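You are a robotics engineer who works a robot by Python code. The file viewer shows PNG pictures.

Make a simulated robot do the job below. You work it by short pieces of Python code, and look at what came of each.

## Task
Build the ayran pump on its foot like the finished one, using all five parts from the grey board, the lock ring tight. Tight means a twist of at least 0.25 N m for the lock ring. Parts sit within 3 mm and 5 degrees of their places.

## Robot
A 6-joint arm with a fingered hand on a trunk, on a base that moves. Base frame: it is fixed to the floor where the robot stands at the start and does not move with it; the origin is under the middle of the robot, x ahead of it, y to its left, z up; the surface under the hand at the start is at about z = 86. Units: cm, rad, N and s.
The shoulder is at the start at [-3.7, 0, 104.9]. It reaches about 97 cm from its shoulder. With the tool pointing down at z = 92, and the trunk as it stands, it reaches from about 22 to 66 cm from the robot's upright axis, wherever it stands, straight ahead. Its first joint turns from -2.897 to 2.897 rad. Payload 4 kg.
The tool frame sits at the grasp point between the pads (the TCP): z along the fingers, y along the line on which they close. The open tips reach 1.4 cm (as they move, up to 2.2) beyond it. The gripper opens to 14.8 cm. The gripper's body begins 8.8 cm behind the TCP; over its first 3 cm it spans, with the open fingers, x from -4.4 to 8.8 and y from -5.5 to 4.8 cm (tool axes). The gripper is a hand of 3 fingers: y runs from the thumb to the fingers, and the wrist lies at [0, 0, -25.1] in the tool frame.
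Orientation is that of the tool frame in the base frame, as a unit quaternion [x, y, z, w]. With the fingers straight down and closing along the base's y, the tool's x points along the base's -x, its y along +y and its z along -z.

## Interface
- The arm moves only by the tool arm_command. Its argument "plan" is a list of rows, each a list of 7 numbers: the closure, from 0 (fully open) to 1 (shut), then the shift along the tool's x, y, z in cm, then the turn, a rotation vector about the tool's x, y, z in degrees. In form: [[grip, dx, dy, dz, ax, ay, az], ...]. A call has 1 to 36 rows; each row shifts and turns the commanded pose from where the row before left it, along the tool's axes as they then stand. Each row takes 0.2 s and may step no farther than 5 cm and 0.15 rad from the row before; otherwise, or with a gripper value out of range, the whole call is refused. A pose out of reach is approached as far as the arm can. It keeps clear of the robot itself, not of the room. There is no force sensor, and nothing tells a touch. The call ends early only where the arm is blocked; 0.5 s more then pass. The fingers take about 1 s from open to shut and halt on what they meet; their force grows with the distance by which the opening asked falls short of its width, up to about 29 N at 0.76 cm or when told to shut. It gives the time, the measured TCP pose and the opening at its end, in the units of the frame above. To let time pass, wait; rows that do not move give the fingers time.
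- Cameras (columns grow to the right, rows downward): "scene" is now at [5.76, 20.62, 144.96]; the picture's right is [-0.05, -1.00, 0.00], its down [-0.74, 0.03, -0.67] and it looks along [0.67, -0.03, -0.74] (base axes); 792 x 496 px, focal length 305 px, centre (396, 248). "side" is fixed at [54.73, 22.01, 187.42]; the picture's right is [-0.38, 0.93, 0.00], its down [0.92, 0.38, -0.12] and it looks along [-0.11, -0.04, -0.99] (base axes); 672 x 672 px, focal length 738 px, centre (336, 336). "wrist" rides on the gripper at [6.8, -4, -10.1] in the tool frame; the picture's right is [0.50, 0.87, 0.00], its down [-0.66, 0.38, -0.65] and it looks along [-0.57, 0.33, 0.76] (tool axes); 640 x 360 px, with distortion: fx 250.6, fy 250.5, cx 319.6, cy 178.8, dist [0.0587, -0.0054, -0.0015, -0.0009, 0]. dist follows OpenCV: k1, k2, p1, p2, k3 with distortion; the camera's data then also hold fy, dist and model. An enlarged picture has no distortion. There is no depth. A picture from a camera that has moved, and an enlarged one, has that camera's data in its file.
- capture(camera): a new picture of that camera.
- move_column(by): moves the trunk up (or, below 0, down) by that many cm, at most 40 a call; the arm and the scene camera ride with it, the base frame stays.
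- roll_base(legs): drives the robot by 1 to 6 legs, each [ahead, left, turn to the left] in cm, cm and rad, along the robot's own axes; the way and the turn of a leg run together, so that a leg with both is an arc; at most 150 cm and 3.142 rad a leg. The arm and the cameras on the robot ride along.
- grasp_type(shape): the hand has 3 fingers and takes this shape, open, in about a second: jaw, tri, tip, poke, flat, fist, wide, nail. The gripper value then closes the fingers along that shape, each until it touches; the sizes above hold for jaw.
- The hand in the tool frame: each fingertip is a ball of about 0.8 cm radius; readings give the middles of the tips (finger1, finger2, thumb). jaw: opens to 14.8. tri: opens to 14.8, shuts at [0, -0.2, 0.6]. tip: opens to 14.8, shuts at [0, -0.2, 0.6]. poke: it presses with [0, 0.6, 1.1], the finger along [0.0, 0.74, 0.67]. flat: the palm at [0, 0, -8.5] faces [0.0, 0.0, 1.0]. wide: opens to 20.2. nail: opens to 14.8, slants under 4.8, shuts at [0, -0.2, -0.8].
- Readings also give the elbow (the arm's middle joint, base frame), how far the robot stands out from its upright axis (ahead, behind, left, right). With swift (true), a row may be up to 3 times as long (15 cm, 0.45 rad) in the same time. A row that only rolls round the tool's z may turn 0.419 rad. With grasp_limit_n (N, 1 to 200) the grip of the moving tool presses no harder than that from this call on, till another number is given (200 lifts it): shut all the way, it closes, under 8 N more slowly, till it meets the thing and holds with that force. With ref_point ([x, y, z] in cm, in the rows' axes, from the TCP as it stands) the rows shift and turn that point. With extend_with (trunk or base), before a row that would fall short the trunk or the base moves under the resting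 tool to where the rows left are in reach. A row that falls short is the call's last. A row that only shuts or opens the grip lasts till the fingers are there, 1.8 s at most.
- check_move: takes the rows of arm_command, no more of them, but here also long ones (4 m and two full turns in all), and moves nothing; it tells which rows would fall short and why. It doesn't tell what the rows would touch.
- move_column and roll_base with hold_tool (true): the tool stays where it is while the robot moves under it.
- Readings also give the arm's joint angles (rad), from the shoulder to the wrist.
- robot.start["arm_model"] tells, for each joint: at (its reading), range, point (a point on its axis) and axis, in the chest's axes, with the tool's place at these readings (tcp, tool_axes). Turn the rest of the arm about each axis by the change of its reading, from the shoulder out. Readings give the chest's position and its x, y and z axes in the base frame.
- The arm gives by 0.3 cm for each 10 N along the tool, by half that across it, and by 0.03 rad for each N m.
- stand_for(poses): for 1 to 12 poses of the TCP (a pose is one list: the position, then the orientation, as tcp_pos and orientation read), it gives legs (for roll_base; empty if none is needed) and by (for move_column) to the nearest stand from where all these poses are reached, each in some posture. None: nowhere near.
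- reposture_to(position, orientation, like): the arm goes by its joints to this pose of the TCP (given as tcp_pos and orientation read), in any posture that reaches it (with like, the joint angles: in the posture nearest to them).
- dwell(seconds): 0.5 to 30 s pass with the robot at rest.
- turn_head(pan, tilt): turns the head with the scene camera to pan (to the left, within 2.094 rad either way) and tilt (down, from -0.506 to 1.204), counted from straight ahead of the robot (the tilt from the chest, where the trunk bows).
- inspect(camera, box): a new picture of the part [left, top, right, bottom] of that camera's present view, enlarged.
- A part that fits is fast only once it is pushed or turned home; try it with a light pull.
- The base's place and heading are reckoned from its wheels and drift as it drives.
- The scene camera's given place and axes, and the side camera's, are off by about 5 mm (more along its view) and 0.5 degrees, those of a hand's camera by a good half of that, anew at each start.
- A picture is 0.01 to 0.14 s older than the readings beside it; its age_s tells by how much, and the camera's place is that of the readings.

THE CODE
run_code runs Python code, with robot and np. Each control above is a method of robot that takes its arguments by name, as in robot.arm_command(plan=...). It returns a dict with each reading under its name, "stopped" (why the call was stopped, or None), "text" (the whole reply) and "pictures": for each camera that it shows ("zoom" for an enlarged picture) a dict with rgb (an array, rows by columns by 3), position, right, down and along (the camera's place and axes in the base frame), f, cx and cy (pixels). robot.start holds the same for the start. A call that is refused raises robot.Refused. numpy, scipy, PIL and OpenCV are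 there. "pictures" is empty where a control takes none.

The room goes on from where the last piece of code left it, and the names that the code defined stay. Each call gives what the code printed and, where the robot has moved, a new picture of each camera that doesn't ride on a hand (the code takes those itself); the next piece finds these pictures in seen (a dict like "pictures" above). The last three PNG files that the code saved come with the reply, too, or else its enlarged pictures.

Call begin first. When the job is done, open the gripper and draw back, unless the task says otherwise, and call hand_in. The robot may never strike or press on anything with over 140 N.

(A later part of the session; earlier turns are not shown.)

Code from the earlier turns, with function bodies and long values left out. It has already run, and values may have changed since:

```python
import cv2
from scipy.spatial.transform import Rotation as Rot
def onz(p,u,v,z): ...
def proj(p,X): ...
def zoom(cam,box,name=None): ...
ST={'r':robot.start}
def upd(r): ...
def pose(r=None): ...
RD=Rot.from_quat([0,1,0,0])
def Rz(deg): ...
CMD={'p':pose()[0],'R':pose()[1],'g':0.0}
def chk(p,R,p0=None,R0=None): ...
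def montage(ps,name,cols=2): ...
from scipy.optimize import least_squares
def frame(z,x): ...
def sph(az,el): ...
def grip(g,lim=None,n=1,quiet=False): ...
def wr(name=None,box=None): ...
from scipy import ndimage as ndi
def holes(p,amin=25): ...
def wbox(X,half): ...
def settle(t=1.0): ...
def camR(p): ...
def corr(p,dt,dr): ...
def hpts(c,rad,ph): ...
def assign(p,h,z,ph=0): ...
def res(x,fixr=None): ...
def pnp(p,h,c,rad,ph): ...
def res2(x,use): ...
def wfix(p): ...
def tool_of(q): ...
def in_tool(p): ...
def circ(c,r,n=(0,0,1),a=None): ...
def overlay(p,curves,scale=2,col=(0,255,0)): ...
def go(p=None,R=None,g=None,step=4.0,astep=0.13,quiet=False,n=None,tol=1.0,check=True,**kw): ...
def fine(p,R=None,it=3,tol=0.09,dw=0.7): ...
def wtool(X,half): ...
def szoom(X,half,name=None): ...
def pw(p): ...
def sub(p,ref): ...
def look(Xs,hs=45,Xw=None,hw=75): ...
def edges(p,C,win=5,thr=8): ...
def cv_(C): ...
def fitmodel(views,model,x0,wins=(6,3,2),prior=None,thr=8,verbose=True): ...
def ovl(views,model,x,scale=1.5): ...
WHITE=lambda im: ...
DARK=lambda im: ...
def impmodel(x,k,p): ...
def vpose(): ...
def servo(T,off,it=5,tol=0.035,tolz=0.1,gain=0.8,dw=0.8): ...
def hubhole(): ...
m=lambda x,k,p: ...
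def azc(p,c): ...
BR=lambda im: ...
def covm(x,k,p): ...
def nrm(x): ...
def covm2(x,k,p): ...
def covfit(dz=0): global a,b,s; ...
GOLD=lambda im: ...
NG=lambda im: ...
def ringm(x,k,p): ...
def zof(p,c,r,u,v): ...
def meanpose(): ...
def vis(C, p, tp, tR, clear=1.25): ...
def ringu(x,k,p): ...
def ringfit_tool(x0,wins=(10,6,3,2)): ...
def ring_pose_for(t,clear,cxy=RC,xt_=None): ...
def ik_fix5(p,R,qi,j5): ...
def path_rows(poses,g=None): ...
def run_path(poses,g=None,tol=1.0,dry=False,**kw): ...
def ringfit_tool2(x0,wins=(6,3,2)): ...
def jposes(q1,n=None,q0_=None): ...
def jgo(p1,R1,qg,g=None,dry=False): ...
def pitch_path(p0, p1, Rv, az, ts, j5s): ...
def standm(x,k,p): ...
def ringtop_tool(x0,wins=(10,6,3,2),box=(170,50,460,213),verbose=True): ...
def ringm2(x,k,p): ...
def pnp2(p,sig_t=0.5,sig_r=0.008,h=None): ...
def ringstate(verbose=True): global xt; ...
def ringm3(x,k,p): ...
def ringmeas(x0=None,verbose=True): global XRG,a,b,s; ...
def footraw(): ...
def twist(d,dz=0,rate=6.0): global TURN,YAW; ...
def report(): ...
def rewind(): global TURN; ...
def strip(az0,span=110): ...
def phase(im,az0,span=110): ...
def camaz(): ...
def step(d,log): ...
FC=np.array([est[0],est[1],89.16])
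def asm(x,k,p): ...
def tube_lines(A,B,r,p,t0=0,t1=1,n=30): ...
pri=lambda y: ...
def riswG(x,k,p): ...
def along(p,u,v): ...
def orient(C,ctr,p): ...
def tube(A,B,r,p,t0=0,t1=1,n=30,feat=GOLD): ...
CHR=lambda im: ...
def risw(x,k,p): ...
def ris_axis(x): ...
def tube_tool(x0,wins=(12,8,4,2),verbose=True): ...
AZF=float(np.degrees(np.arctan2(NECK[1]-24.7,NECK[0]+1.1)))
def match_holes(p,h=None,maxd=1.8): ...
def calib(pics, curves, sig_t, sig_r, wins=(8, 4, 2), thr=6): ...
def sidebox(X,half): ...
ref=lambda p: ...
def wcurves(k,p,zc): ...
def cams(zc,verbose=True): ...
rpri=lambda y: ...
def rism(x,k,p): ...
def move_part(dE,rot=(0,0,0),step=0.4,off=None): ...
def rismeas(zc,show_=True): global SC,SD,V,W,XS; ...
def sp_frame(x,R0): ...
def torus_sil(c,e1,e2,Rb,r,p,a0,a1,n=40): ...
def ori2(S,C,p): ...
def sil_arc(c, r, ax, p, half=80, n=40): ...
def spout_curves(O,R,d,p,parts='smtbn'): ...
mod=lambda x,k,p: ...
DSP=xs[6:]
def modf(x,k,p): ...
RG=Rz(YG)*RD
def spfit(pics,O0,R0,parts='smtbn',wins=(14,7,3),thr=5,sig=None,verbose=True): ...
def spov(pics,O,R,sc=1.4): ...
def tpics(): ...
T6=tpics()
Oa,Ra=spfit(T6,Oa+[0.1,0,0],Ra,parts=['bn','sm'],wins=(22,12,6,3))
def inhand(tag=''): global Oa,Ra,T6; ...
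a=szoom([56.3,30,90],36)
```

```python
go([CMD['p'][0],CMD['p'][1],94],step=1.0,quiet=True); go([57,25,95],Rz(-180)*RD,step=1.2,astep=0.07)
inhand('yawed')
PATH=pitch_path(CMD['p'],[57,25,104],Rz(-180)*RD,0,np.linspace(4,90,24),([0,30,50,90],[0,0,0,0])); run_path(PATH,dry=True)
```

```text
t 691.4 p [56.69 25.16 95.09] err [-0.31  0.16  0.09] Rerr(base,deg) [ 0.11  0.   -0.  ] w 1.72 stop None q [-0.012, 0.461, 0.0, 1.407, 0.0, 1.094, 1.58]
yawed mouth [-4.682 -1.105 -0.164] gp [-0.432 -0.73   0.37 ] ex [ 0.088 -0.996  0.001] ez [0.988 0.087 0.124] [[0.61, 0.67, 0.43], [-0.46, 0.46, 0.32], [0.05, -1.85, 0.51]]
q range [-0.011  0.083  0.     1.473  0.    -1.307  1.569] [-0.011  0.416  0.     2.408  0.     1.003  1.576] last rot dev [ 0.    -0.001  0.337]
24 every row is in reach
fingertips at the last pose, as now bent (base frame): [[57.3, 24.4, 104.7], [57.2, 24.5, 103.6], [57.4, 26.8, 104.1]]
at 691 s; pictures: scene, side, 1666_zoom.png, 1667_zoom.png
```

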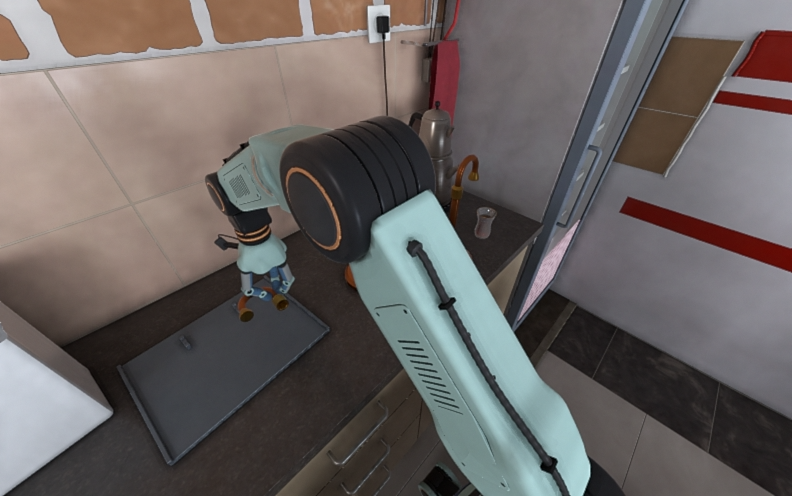

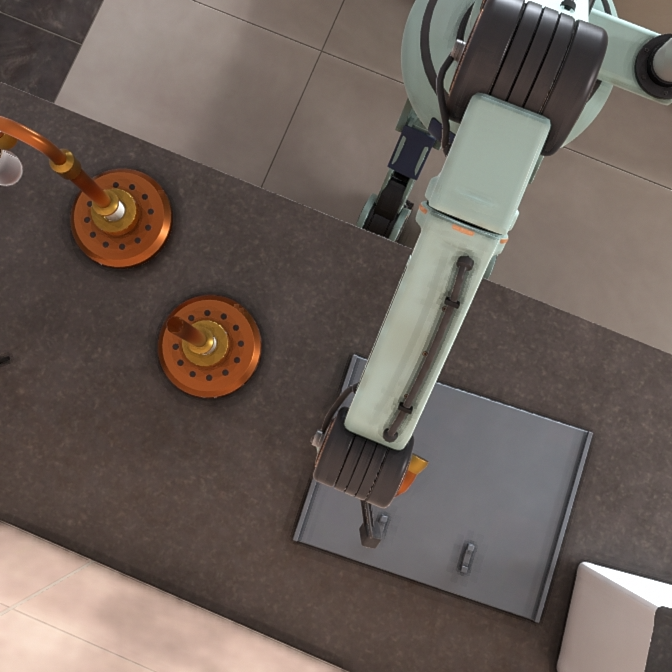

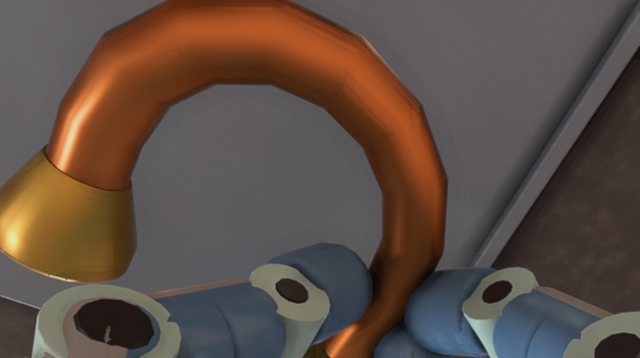

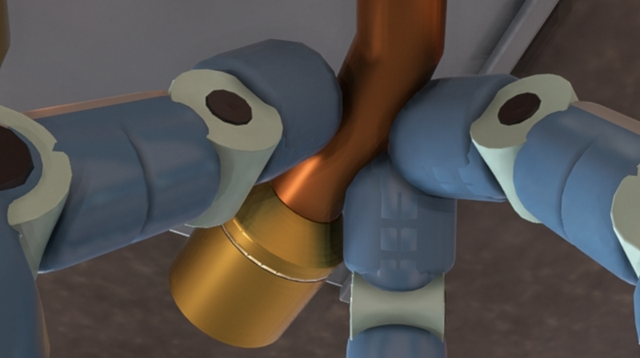

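```python
run_path(PATH); inhand('pitched')
go([57,25,118],step=2)
inhand('raised')
RT=np.array([51.68,1.75,110.15])
def tool_for(Ow,azn,up=(0,0,1)):
    Rw=frame(up,sph(azn,0)); R=Rw*Ra.inv(); return np.array(Ow)-R.apply(Oa),R
for dz in (3,0,-2.6):
    p,R=tool_for(RT+[0,0,dz],AZF+90); print(p,R.as_matrix()[:,2]); 
    try: print(chk(p,R))
    except Exception as e: print(e)
```

```text
t 696.6 p [ 56.92  25.11 104.05] err [-0.08  0.11  0.05] Rerr(base,deg) [0.08 0.16 0.07] w 1.7 stop None q [-0.009, 0.288, 0.0, 2.412, -0.003, -1.306, 1.571]
pitched mouth [-4.667 -0.86  -0.159] gp [-0.397 -0.707  0.317] ex [ 0.032 -0.999  0.032] ez [0.993 0.036 0.111] [[0.61, 0.67, 0.43], [-0.44, 0.46, 0.27], [0.05, -1.85, 0.51]]
t 698.4 p [ 56.88  24.88 118.04] err [-0.12 -0.12  0.04] Rerr(base,deg) [0.08 0.16 0.23] w 1.66 stop None q [-0.007, -0.084, 0.0, 2.33, -0.009, -0.852, 1.576]
raised mouth [-4.713 -0.836 -0.158] gp [-0.458 -0.666  0.44 ] ex [ 0.044 -0.998 -0.032] ez [0.99  0.04  0.139] [[0.61, 0.67, 0.43], [-0.44, 0.46, 0.27], [0.05, -1.85, 0.51]]
[ 50.949   1.38  117.868] [ 0.895 -0.424  0.139]
every row is in reach
fingertips at the last pose, as now bent (base frame): [[50.8, 0.7, 118.5], [50.9, 0.7, 117.5], [52.0, 2.7, 117.9]]
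[ 50.949   1.38  114.868] [ 0.895 -0.424  0.139]
every row is in reach
fingertips at the last pose, as now bent (base frame): [[50.9, 0.7, 115.5], [50.9, 0.7, 114.5], [52.0, 2.7, 114.9]]
[ 50.949   1.38  112.268] [ 0.895 -0.424  0.139]
every row is in reach
fingertips at the last pose, as now bent (base frame): [[50.9, 0.7, 112.9], [50.9, 0.7, 111.9], [52.0, 2.8, 112.3]]
at 698 s; pictures: scene, side, 1673_zoom.png, 1676_zoom.png, 1677_zoom.png
```

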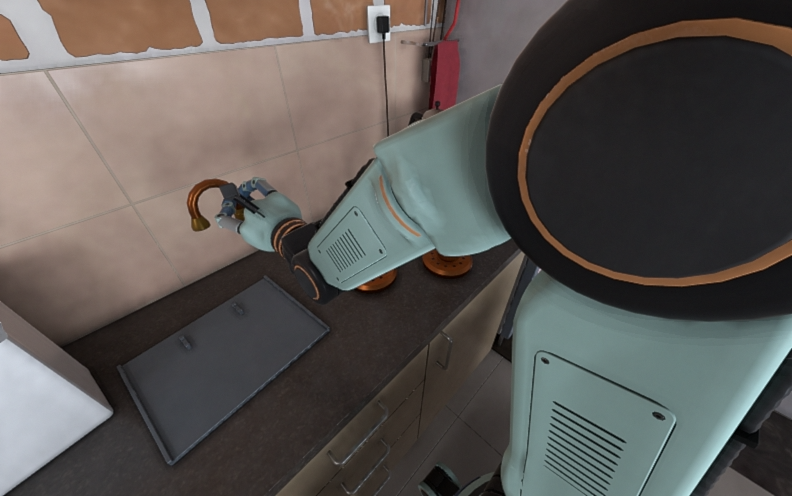

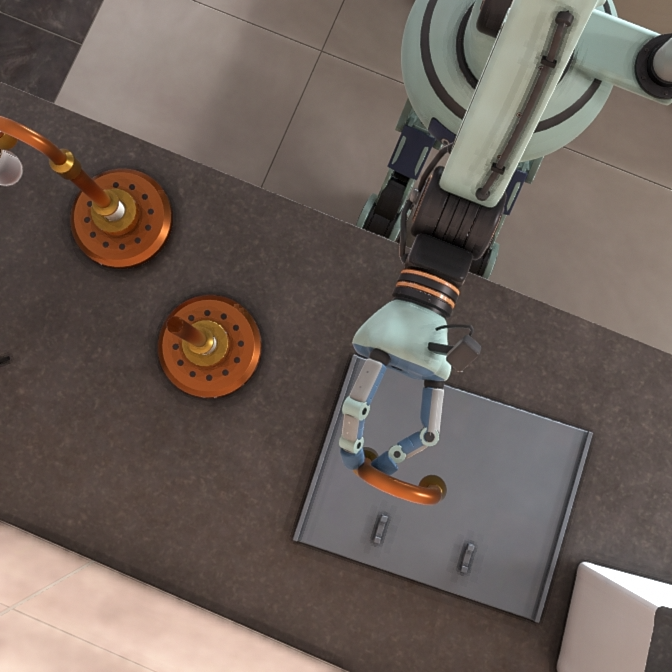

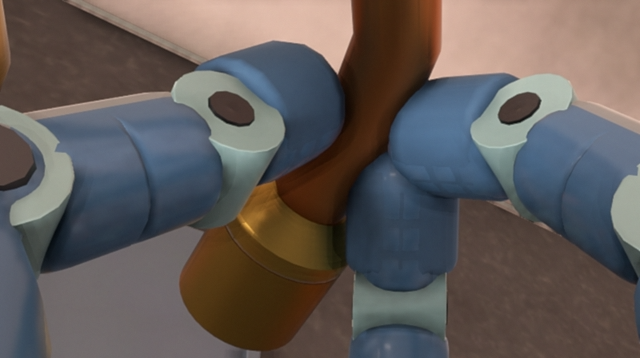

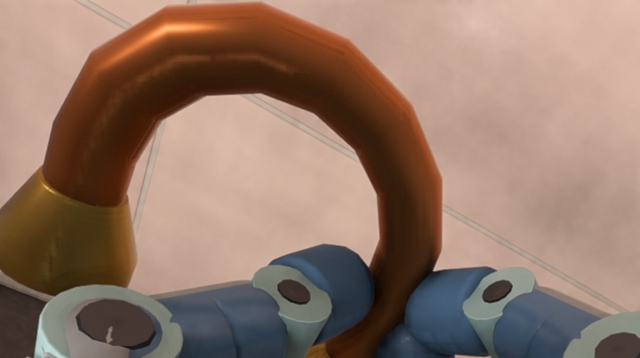

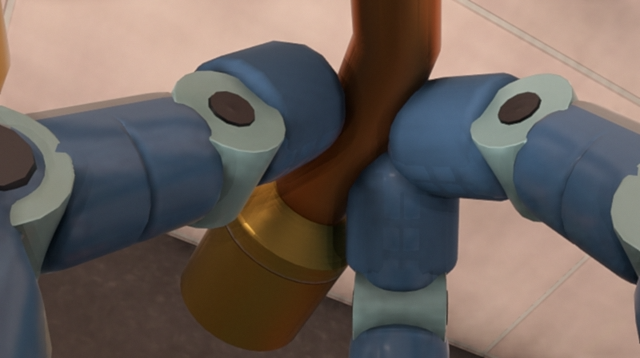

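```python
p,R=tool_for(RT+[0,0,4.5],AZF+90); go([57,25,p[2]],step=1.5,quiet=True)
go(p,R,step=1.5,astep=0.04,quiet=True); p,R=tool_for(RT+[0,0,2.5],AZF+90); go(p,R,step=0.8); 
upd(robot.turn_head(pan=-0.55,tilt=0.6)); settle(0.6)
w=wr(); sd=zoom('side',sidebox(RT+[0,2.5,4],62)); sc=szoom(RT+[0,1.5,3],50)
montage([cv2.resize(np.asarray(w['rgb']),None,fx=1.4,fy=1.4),sc,sd],'w.png',2)
```

```text
t 703.7 p [ 50.84   1.39 117.42] err [-0.109  0.01   0.052] Rerr(base,deg) [0.23 0.27 0.03] w 1.66 stop None q [0.428, 0.009, 0.0, 2.398, 0.026, -1.133, 1.592]
at 705 s; pictures: scene, side, w.png
```

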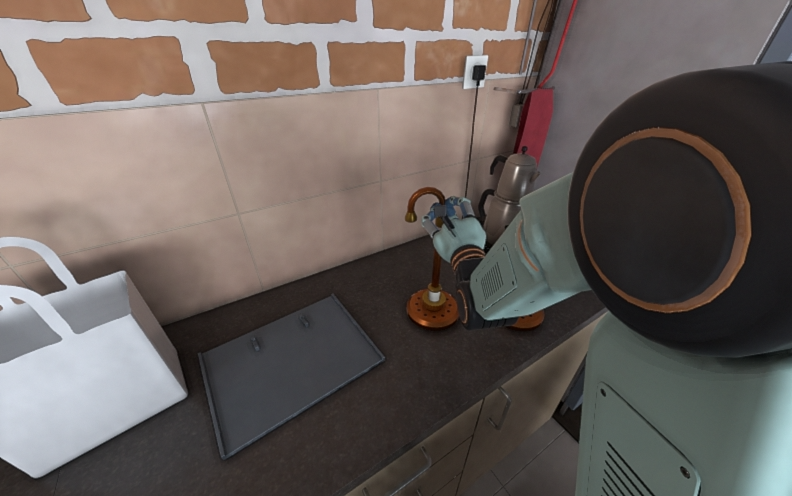

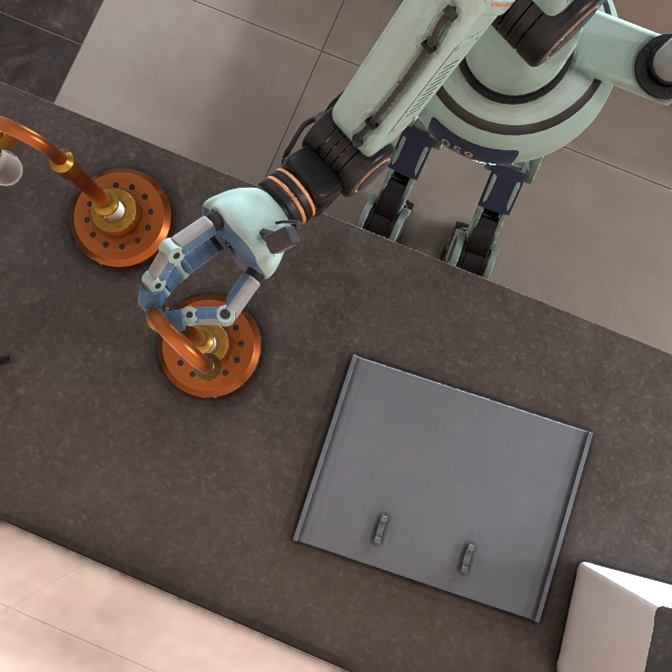

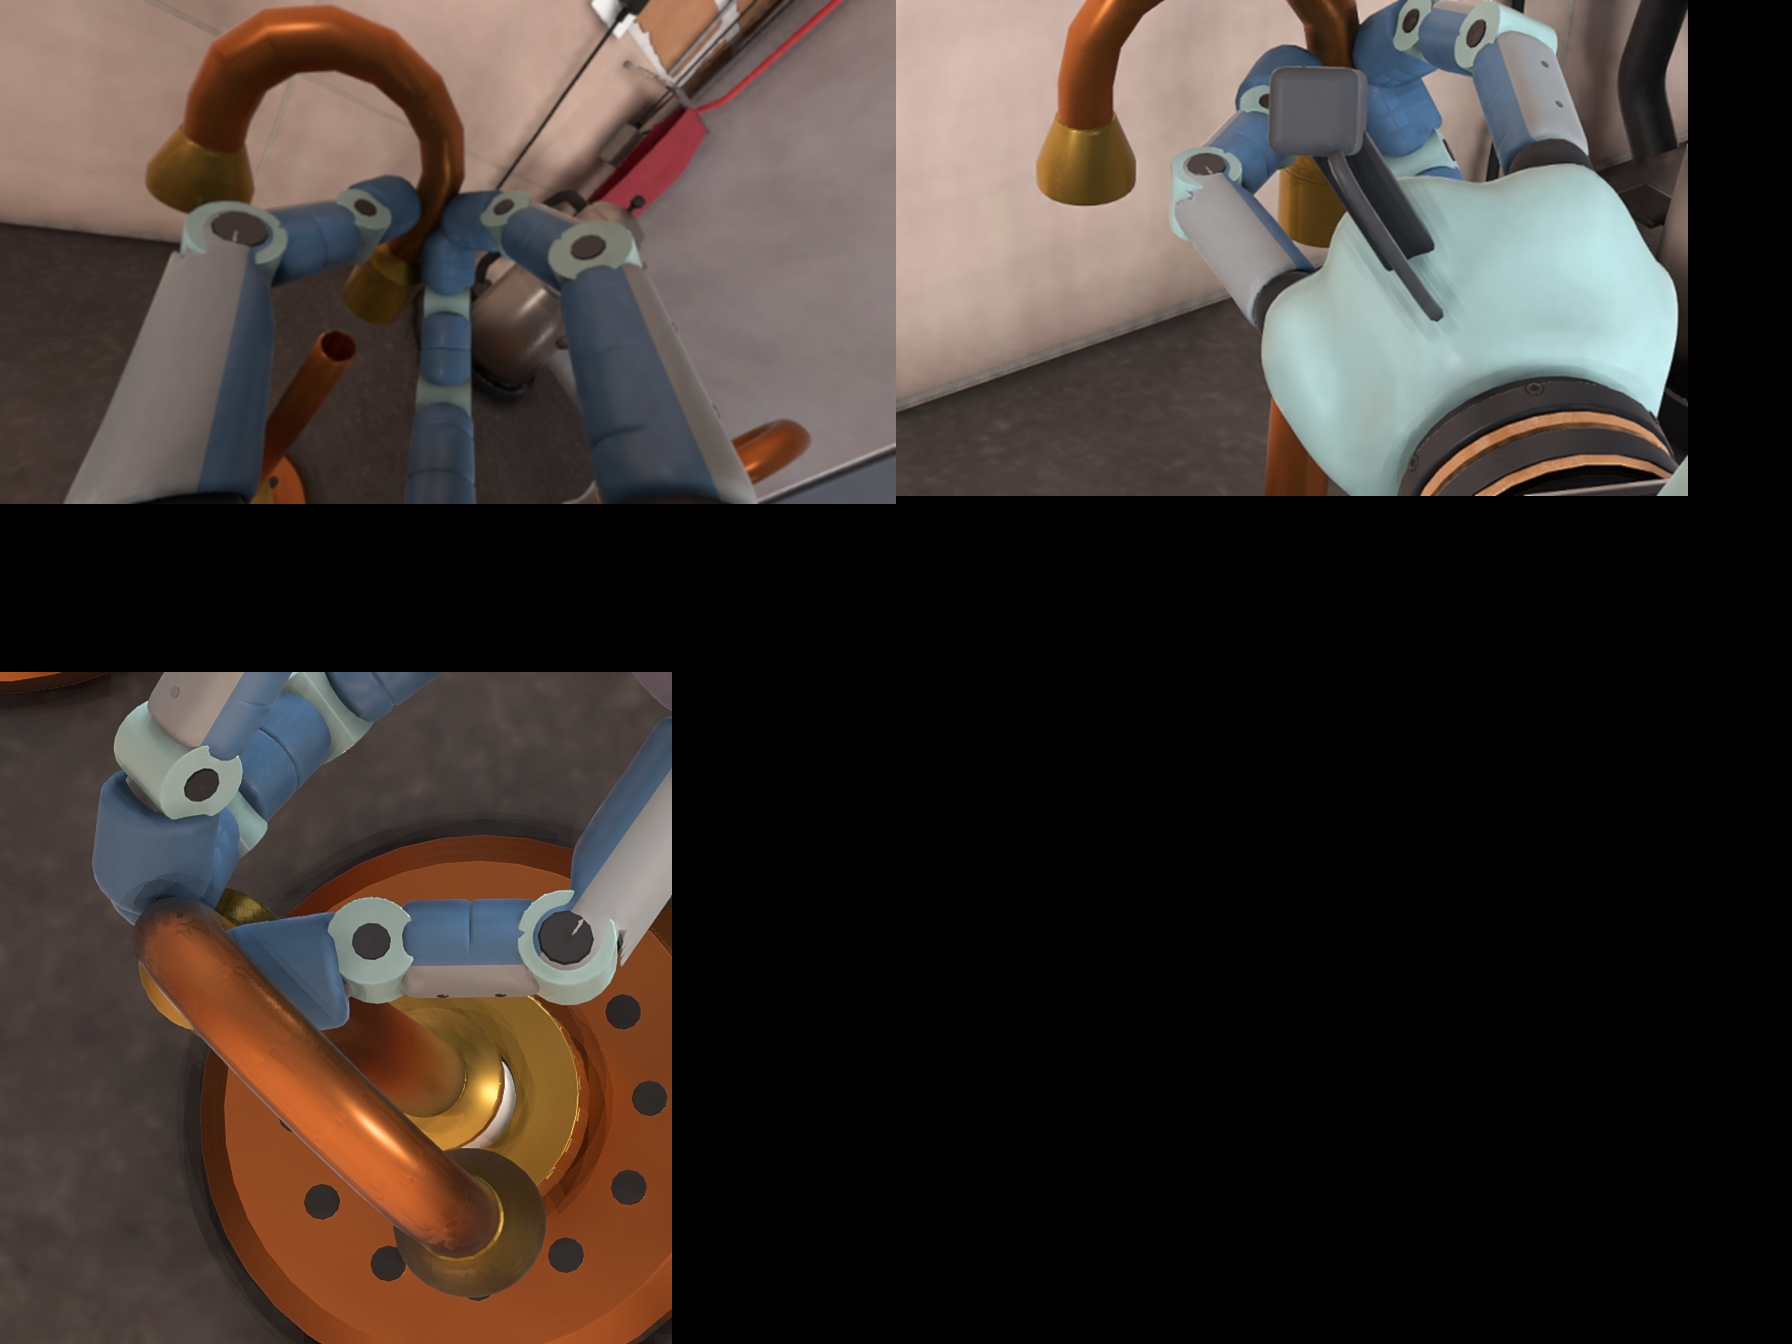

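```python
ER=sph(AZF,0); EL=sph(AZF+90,0); P1=CMD['p'].copy(); R1=CMD['R']
def snap():
    settle(0.7)
    d=dict(cmd=(CMD['p'].copy(),CMD['R']),rd=pose())
    d['w']=[in_tool(wr(box=[90,0,400,174])),in_tool(wr(box=[160,150,400,285]))]
    d['sd']=zoom('side',[120,280,250,410]); d['sc']=szoom(RT+[0,1.5,3],56)
    return d
S1=snap()
go(P1-2*ER+6*EL,step=1.2,quiet=True); S2=snap(); S2['w'].append(in_tool(wr(box=[240,180,480,315])))
go(P1-1*ER-2.2*EL,step=1.2,quiet=True); S3=snap()
go(P1,step=1.2,quiet=True); S4=snap()
montage([S2['w'][2],S3['w'][1],S4['w'][1],S2['sd'],S3['sd'],S4['sd']],'w.png',3) if False else None
rs_=lambda p,s:cv2.resize(np.asarray(p['rgb']),None,fx=s,fy=s,interpolation=cv2.INTER_AREA)
montage([rs_(x,0.93) for x in [S2['w'][2],S3['w'][1],S4['w'][1],S2['sd'],S3['sd'],S4['sd']]],'w.png',3)
montage([S2['sc'],S3['sc']],'c.png',2)
```

```text
at 713 s; pictures: scene, side, w.png, c.png
```

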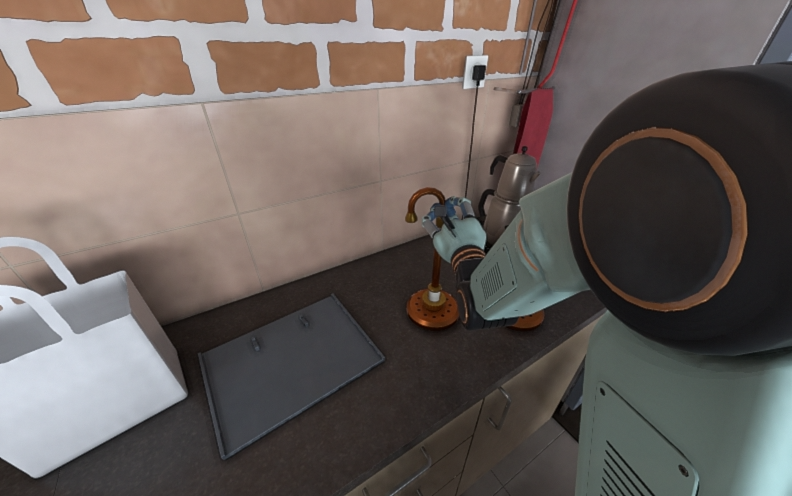

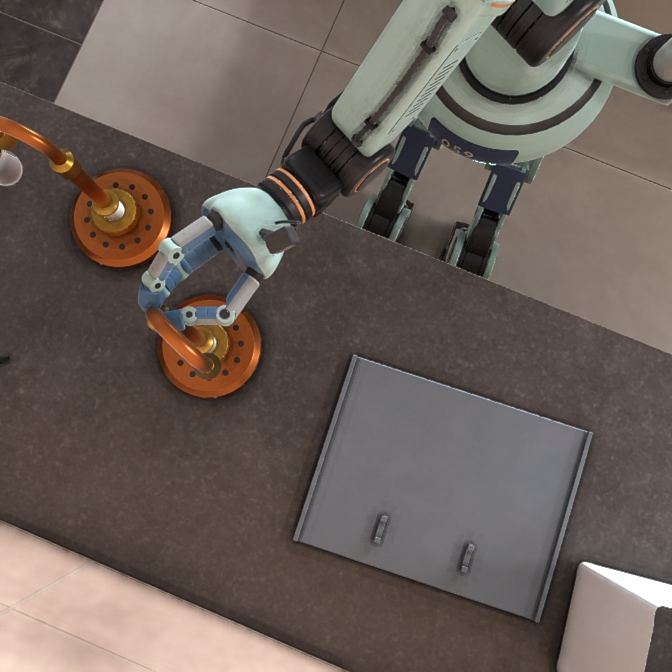

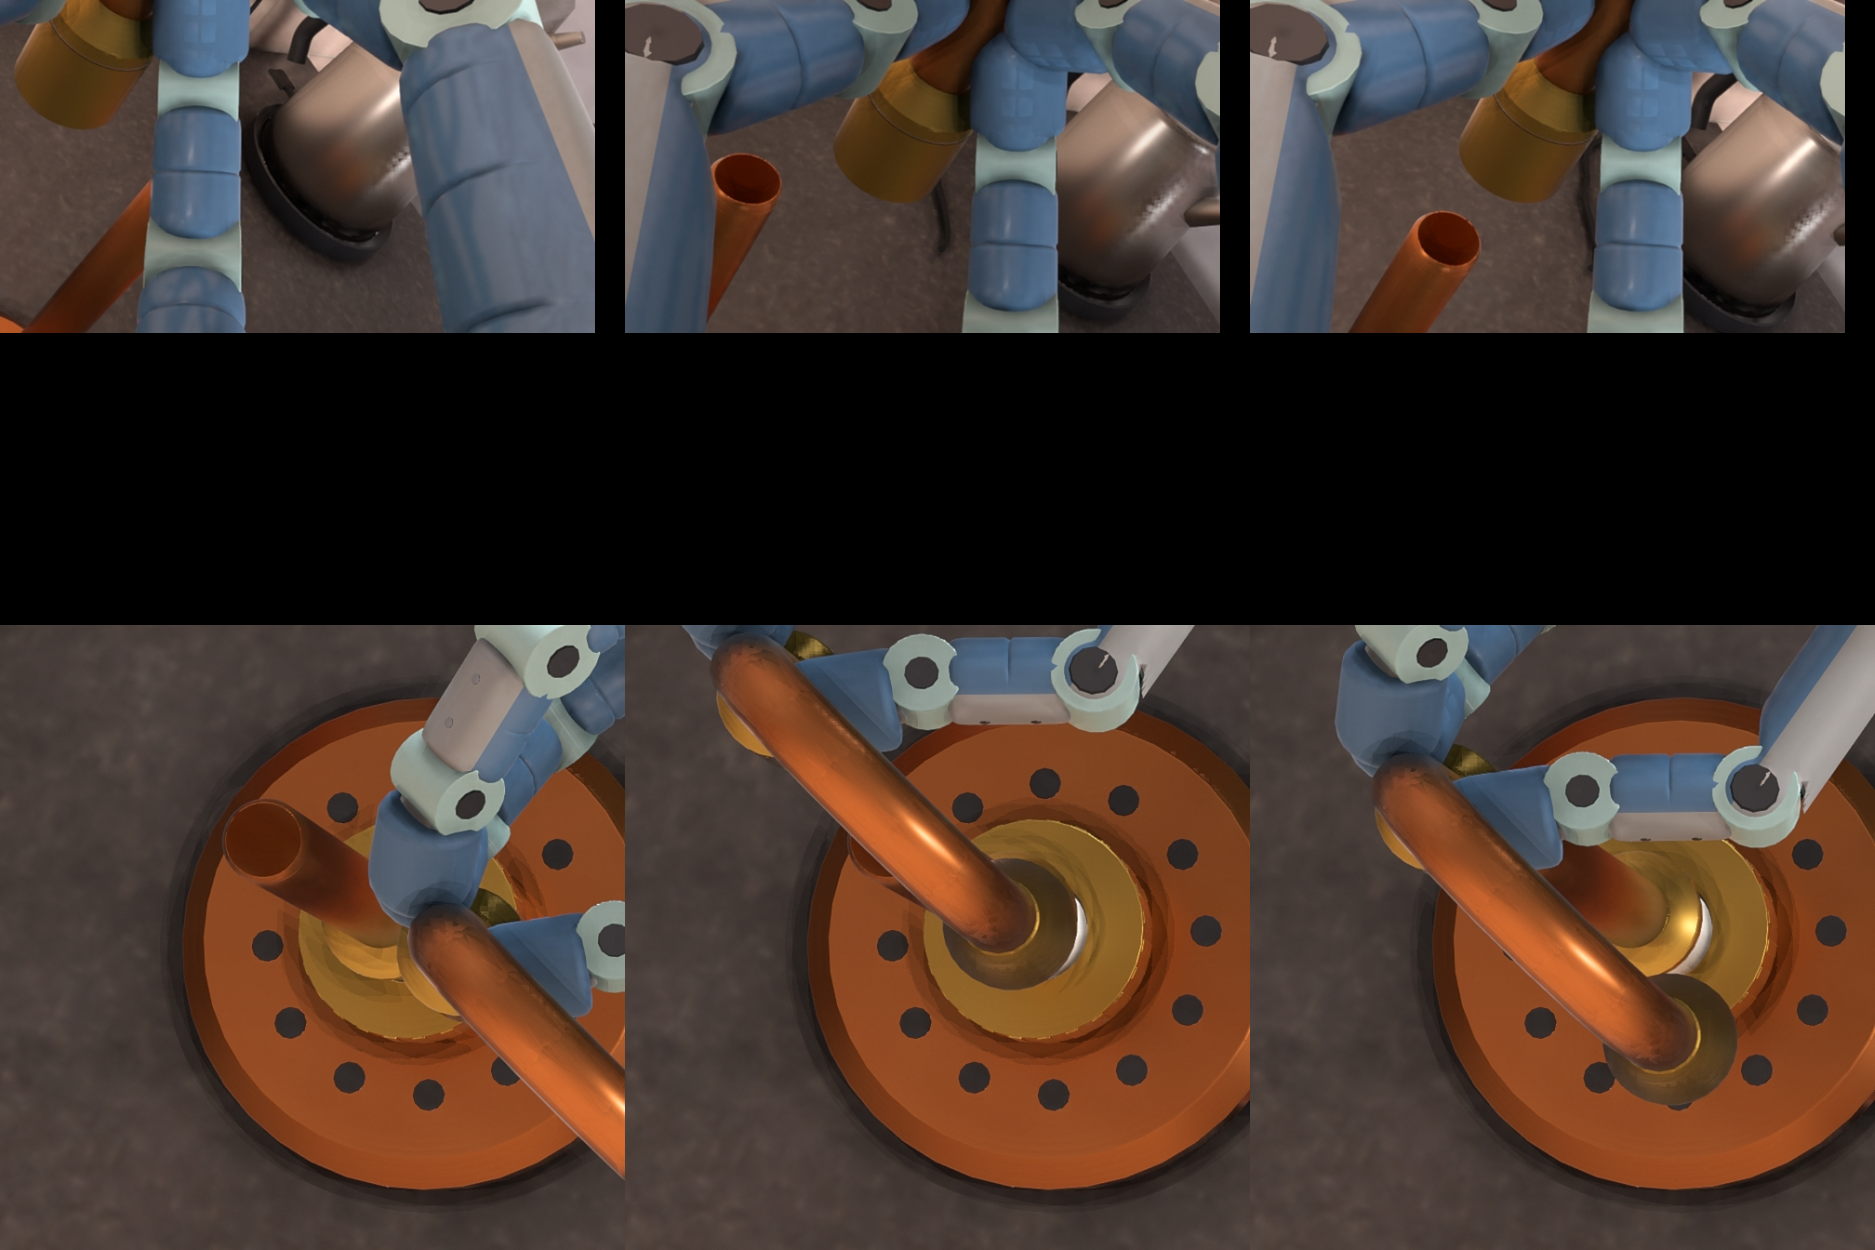

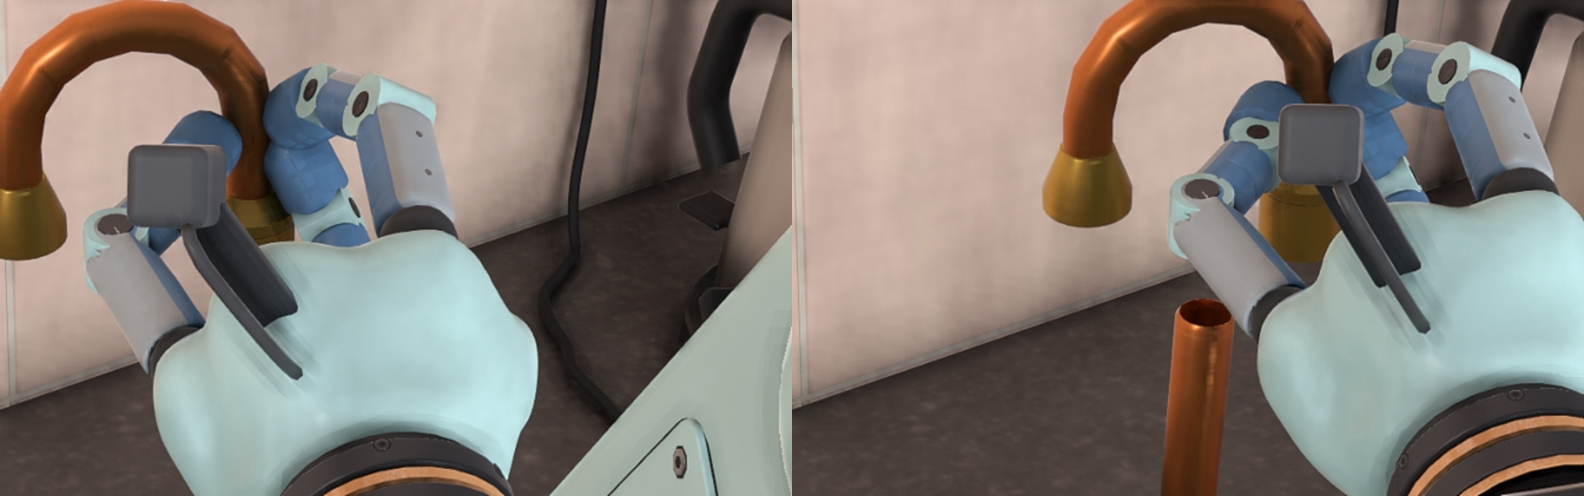

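```python
def SATf(im): return 200*(im[...,0]-im[...,2])/(im[...,0]+im[...,2]+25)
def medges(p,C,win,thr=5,lo=52,hi=62):
    S=cv_(C); free=isinstance(C,tuple) and C[1] is None
    if free: return edges(p,S,win,4)
    e=edges(p,(S,SATf),win,thr)
    if not len(e): return e
    sat=SATf(np.asarray(p['rgb']).astype(float))
    def at(o): return ndi.map_coordinates(sat,[e[:,2]-.5+o*e[:,4],e[:,1]-.5+o*e[:,3]],order=1,mode='nearest')
    ok=(at(4)<lo)&(at(4)>5)&(at(-4)>hi)
    return e[ok]
def to_world(q,p,R):
    o=dict(q); o['position']=p+R.apply(q['position'])
    for k in('right','down','along'): o[k]=R.apply(q[k])
    return o
sd0=dict(S3['sd']); sd0['position']=sd0['position']+np.array([0.2,-0.6,-0.3])
SDc,ys,ns,ms=calib([sd0],lambda k,p:[(circ(np.r_[FC[:2],91.69],2.965,a=np.arange(100,200,4)),GOLD)],0.7,0.01,wins=(4,2)); SDc=SDc[0]; print('side',ys,ns,ms)
rt_side=onz(sub(S2['sd'],SDc),263/0.93,(838-625)/0.93,110.15); print('riser top (side)',rt_side)
SS=[S2,S3,S4]
def build(y):
    O=y[0:3]; R=Rot.from_rotvec(y[3:6])*Ra0; T=y[6:9]; ax=nrm(y[9],y[10]) if False else np.array([y[9],y[10],1.])
    out=[]
    for i,S in enumerate(SS):
        d=y[24+6*i:30+6*i]; tp=S['cmd'][0]+y[12:15]+d[:3]; tR=Rot.from_rotvec(y[15:18]+d[3:])*S['cmd'][1]
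        Ow=tp+tR.apply(O); Rw=tR*R
        def ris(q,rim=True,lines=True):
            c=tube(T-ax*8,T-ax*0.8,0.92,q,0,1,24) if lines else []
            return c+([(circ(T,y[11],a=np.arange(0,360,9)),None)] if rim else [])
        w0,w1=[to_world(q,tp,tR) for q in S['w'][:2]]
        out.append((w0,spout_curves(Ow,Rw,DSP,w0,'bn'),0.6 if i==2 else 0.3))
        out.append((w1,spout_curves(Ow,Rw,DSP,w1,'sm')+(ris(w1) if i>0 else []),1))
        if i==0: w2=to_world(S['w'][2],tp,tR); out.append((w2,ris(w2,rim=False),1))
        sd=sub(S['sd'],SDc); out.append((sd,spout_curves(Ow,Rw,DSP,sd,'b')+[(circ(Ow+Rw.apply([0,0,0.0+2.3]),1.3,Rw.apply([0,0,1]),np.arange(0,360,5)),GOLD),(circ(Ow+Rw.apply([2*DSP[1],0,DSP[4]+0.3]),DSP[5],Rw.apply([0,0,1]),np.arange(0,360,6)),None)][:(2 if i>0 else 1)]+(ris(sd,lines=False) if i==0 else []),1))
        sc=corr(sub(S['sc'],S4['sc']),y[18:21],y[21:24]); out.append((sc,spout_curves(Ow,Rw,DSP,sc,'smbn')+(ris(sc) if i==1 else []),0.6))
    return out
Ra0=Ra; y0=np.r_[Oa,0,0,0,rt_side,0,0,0.8,0.3,-0.2,0.45,0,0,0,np.zeros(6),np.zeros(18)]
def showb(y,idx,name,sc=0.9,cols=3):
    B=build(y); montage([overlay(B[i][0],[cv_(C) for C in B[i][1]],sc) for i in idx],name,cols)
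showb(y0,[6,9,10,3,11,8],'w.png',0.78)
```

```text
side [-0.283  0.615 -0.258  0.006  0.003  0.008] [11] 0.3583370469925514
riser top (side) [ 51.848   1.763 110.15 ]
at 713 s; pictures: w.png
```

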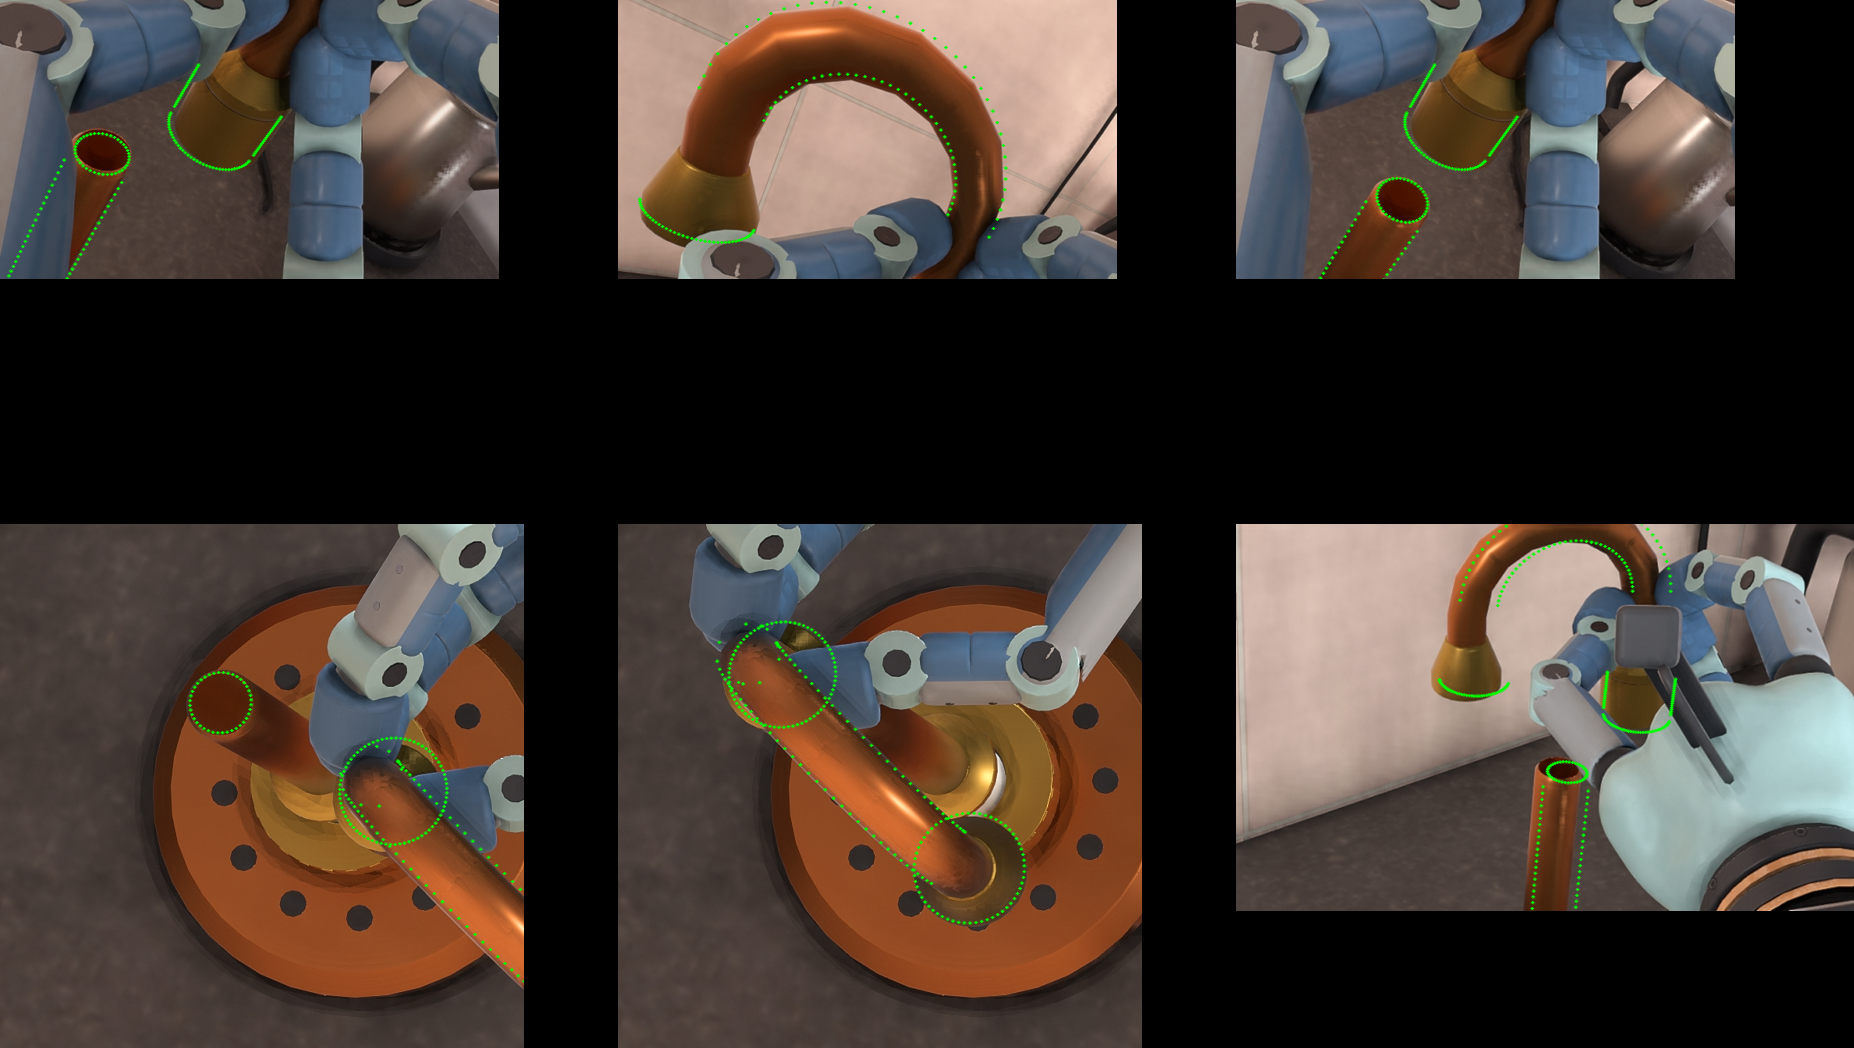

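```python
def prior(y): return np.r_[(y[:3]-y0[:3])/0.5,y[3:6]/0.1,(y[8]-110.15)/0.15,y[9:11]/0.02,(y[11]-0.8)/0.1,(y[12:15]-[0.2,-0.1,0.3])/0.4,y[15:18]/0.004,y[18:21]/0.5,y[21:24]/0.01,(y[24:].reshape(3,6)/[0.03,0.03,0.03,0.001,0.001,0.001]).ravel()]*1.5
def bundle(y,wins):
    for win in wins:
        B=build(y); E=[[medges(q,C,min(win,5) if (isinstance(C,tuple) and C[1] is None) else win) for C in cs] for q,cs,w in B]
        def f(y):
            o=[prior(y)]
            for (q,cs,w),es in zip(build(y),E):
                for C,e in zip(cs,es):
                    if len(e): o.append(w*((proj(q,cv_(C))[e[:,0].astype(int)]-e[:,1:3])*e[:,3:5]).sum(1))
            return np.concatenate(o)
        s=least_squares(f,y,loss='soft_l1',f_scale=0.7,x_scale='jac',max_nfev=12); y=s.x
    print([[len(e) for e in es] for es in E],'med',np.median(abs(s.fun)))
    return y
y=bundle(y0,(18,8,4,3))
def report(y):
    i=2;S=SS[i]; d=y[24+6*i:30+6*i]; tp=S['cmd'][0]+y[12:15]+d[:3]; tR=Rot.from_rotvec(y[15:18]+d[3:])*S['cmd'][1]
    Ow=tp+tR.apply(y[:3]); Rw=tR*Rot.from_rotvec(y[3:6])*Ra0
    print('mouth',Ow,'axis',Rw.as_matrix()[:,2],'az',np.degrees(np.arctan2(*Rw.as_matrix()[1::-1,0])),'riser top',y[6:9],'tilt',y[9:11],'rim',y[11]); print('in hand',y[:3],'offs',y[12:18],'\nscene',y[18:24],'\n',y[24:].reshape(3,6))
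    return Ow,Rw
Ow,Rw=report(y); showb(y,[6,9,10,3,11,8],'w.png',0.78)
```

```text
[[37, 39, 17], [18, 13, 40], [11, 20], [6, 0, 1, 40], [3, 0, 0, 25, 40, 27], [37, 39, 17], [18, 13, 40, 17, 0, 40], [9, 5, 24, 50], [0, 10, 11, 18, 38, 40, 21, 21, 40], [37, 39, 17], [18, 13, 40, 9, 15, 40], [4, 0, 24, 53], [0, 17, 10, 15, 39, 40]] med 0.2681330760023563
mouth [ 52.081   1.549 113.756] axis [0.008 0.052 0.999] az 66.89202901965714 riser top [ 51.919   1.968 110.845] tilt [-0.008  0.01 ] rim 0.8053311798331322
in hand [-4.722 -0.641 -0.09 ] offs [ 0.453  0.053  1.103 -0.008  0.007 -0.005] 
scene [ 0.11  -0.092 -0.144  0.004  0.001 -0.003] 
 [[ 0.118 -0.005  0.016  0.     0.    -0.   ]
 [-0.099  0.022 -0.016 -0.     0.    -0.   ]
 [ 0.001 -0.007  0.001 -0.    -0.     0.   ]]
at 713 s; pictures: w.png
```

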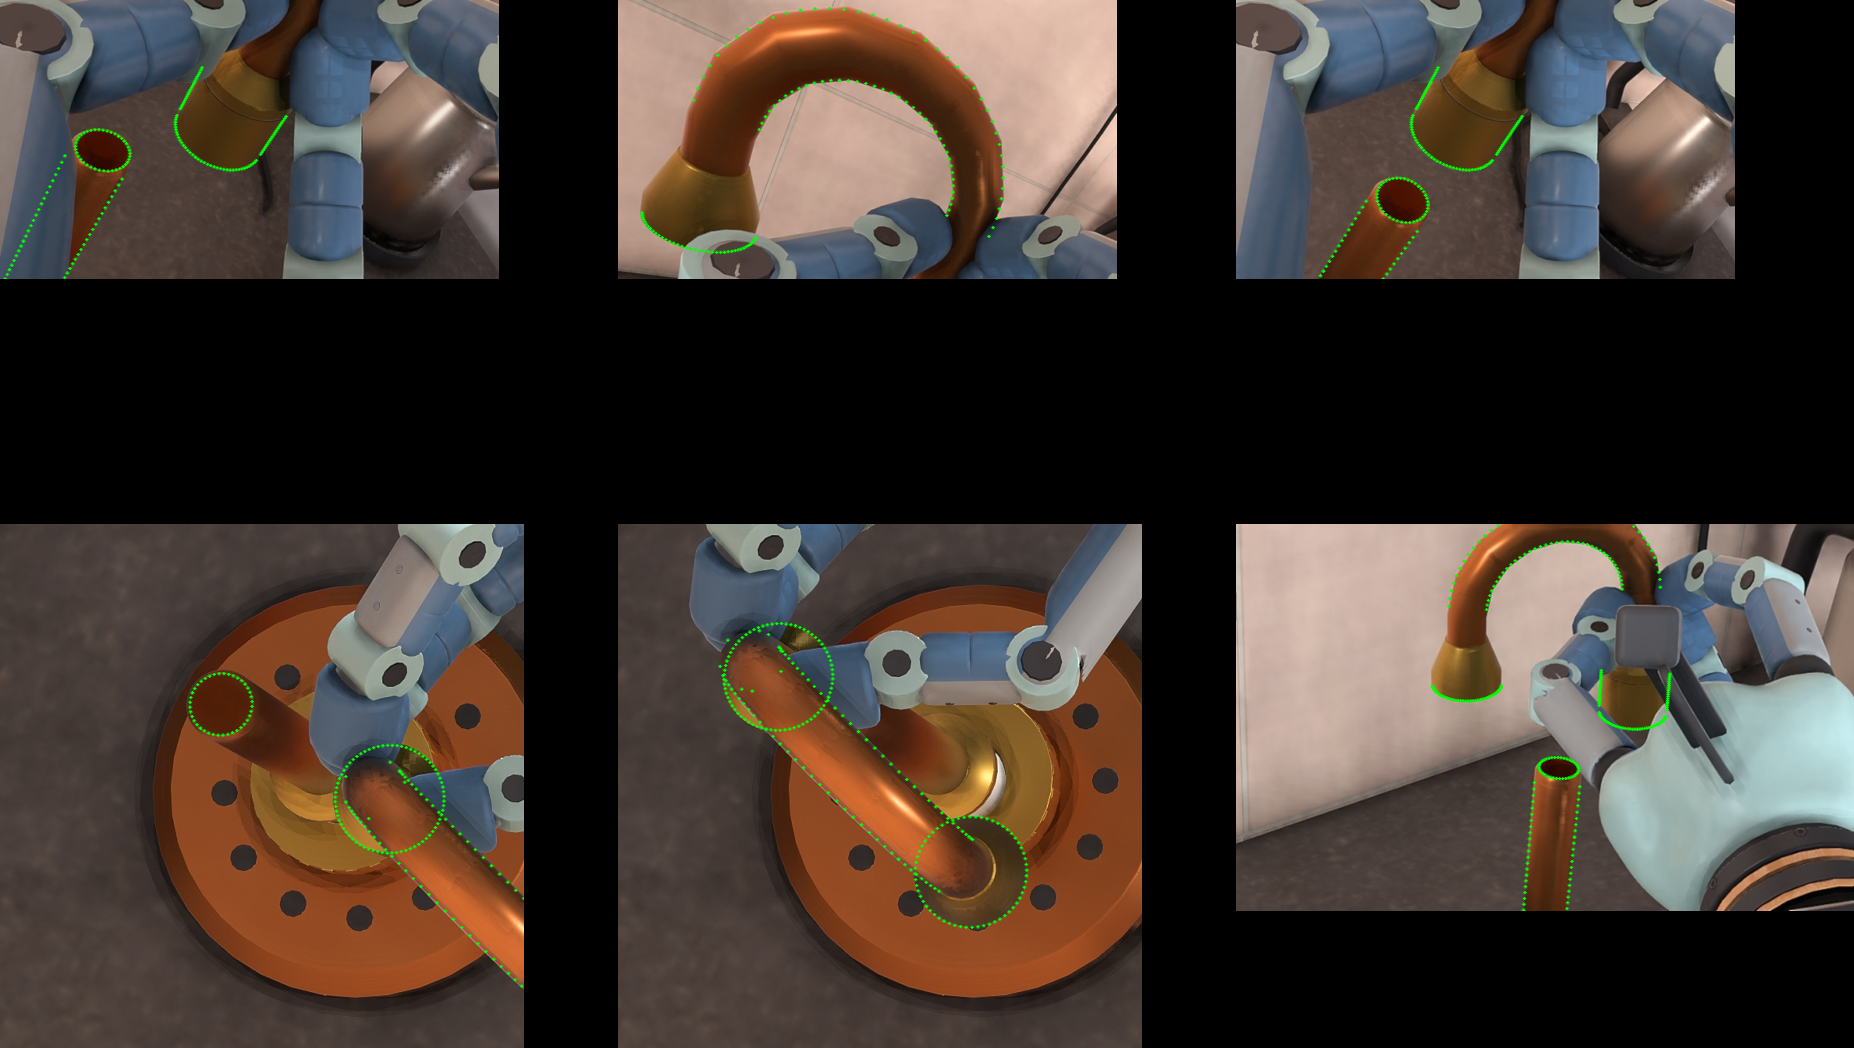

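```python
_pr=prior
def prior(y): return np.r_[_pr(y),np.repeat((y[8]-110.15)/0.1,12)]
y1=y.copy(); y1[6:9]=rt_side; y1[12:15]-=y[6:9]-rt_side
y1=bundle(y1,(12,5,3)); Ow,Rw=report(y1); print('rel',Ow-y1[6:9])
YB=y1.copy(); RTOP=YB[6:9].copy(); RAX=np.array([YB[9],YB[10],1.]); RAX/=np.linalg.norm(RAX)
Oa=YB[:3].copy(); Ra=Rot.from_rotvec(YB[3:6])*Ra0
EOFF=Oa.copy()
up=np.array([0,0,1.])*0.5+RAX*0.5
rot=np.cross(Rw.as_matrix()[:,2],up); print('rot',np.degrees(rot))
move_part(RTOP+[0,0,1.2]-Ow,rot,step=0.4); S5=snap()
montage([S5['w'][1],S5['w'][0],S5['sc'],S5['sd']],'w.png',2)
```

```text
[[37, 39, 17], [18, 13, 40], [10, 20], [6, 0, 0, 40], [3, 0, 0, 24, 39, 27], [37, 39, 17], [18, 12, 40, 16, 0, 40], [11, 5, 25, 50], [0, 9, 0, 19, 39, 40, 18, 19, 19], [37, 39, 17], [18, 13, 40, 9, 15, 40], [4, 1, 23, 53], [0, 17, 0, 15, 38, 40]] med 0.29643400167435185
mouth [ 52.067   1.429 113.204] axis [0.012 0.056 0.998] az 66.93426704200327 riser top [ 51.893   1.816 110.24 ] tilt [0.005 0.01 ] rim 0.8093527464675746
in hand [-4.719 -0.642 -0.083] offs [ 0.488 -0.068  0.551 -0.01   0.018 -0.001] 
scene [ 0.244  2.697  0.633  0.04   0.003 -0.021] 
 [[ 0.106 -0.021 -0.179  0.    -0.    -0.   ]
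 [-0.108  0.021  0.015 -0.     0.     0.   ]
 [ 0.001  0.     0.005  0.     0.    -0.   ]]
rel [ 0.174 -0.387  2.964]
rot [ 2.95  -0.529 -0.005]
at 715 s; pictures: scene, side, w.png
```

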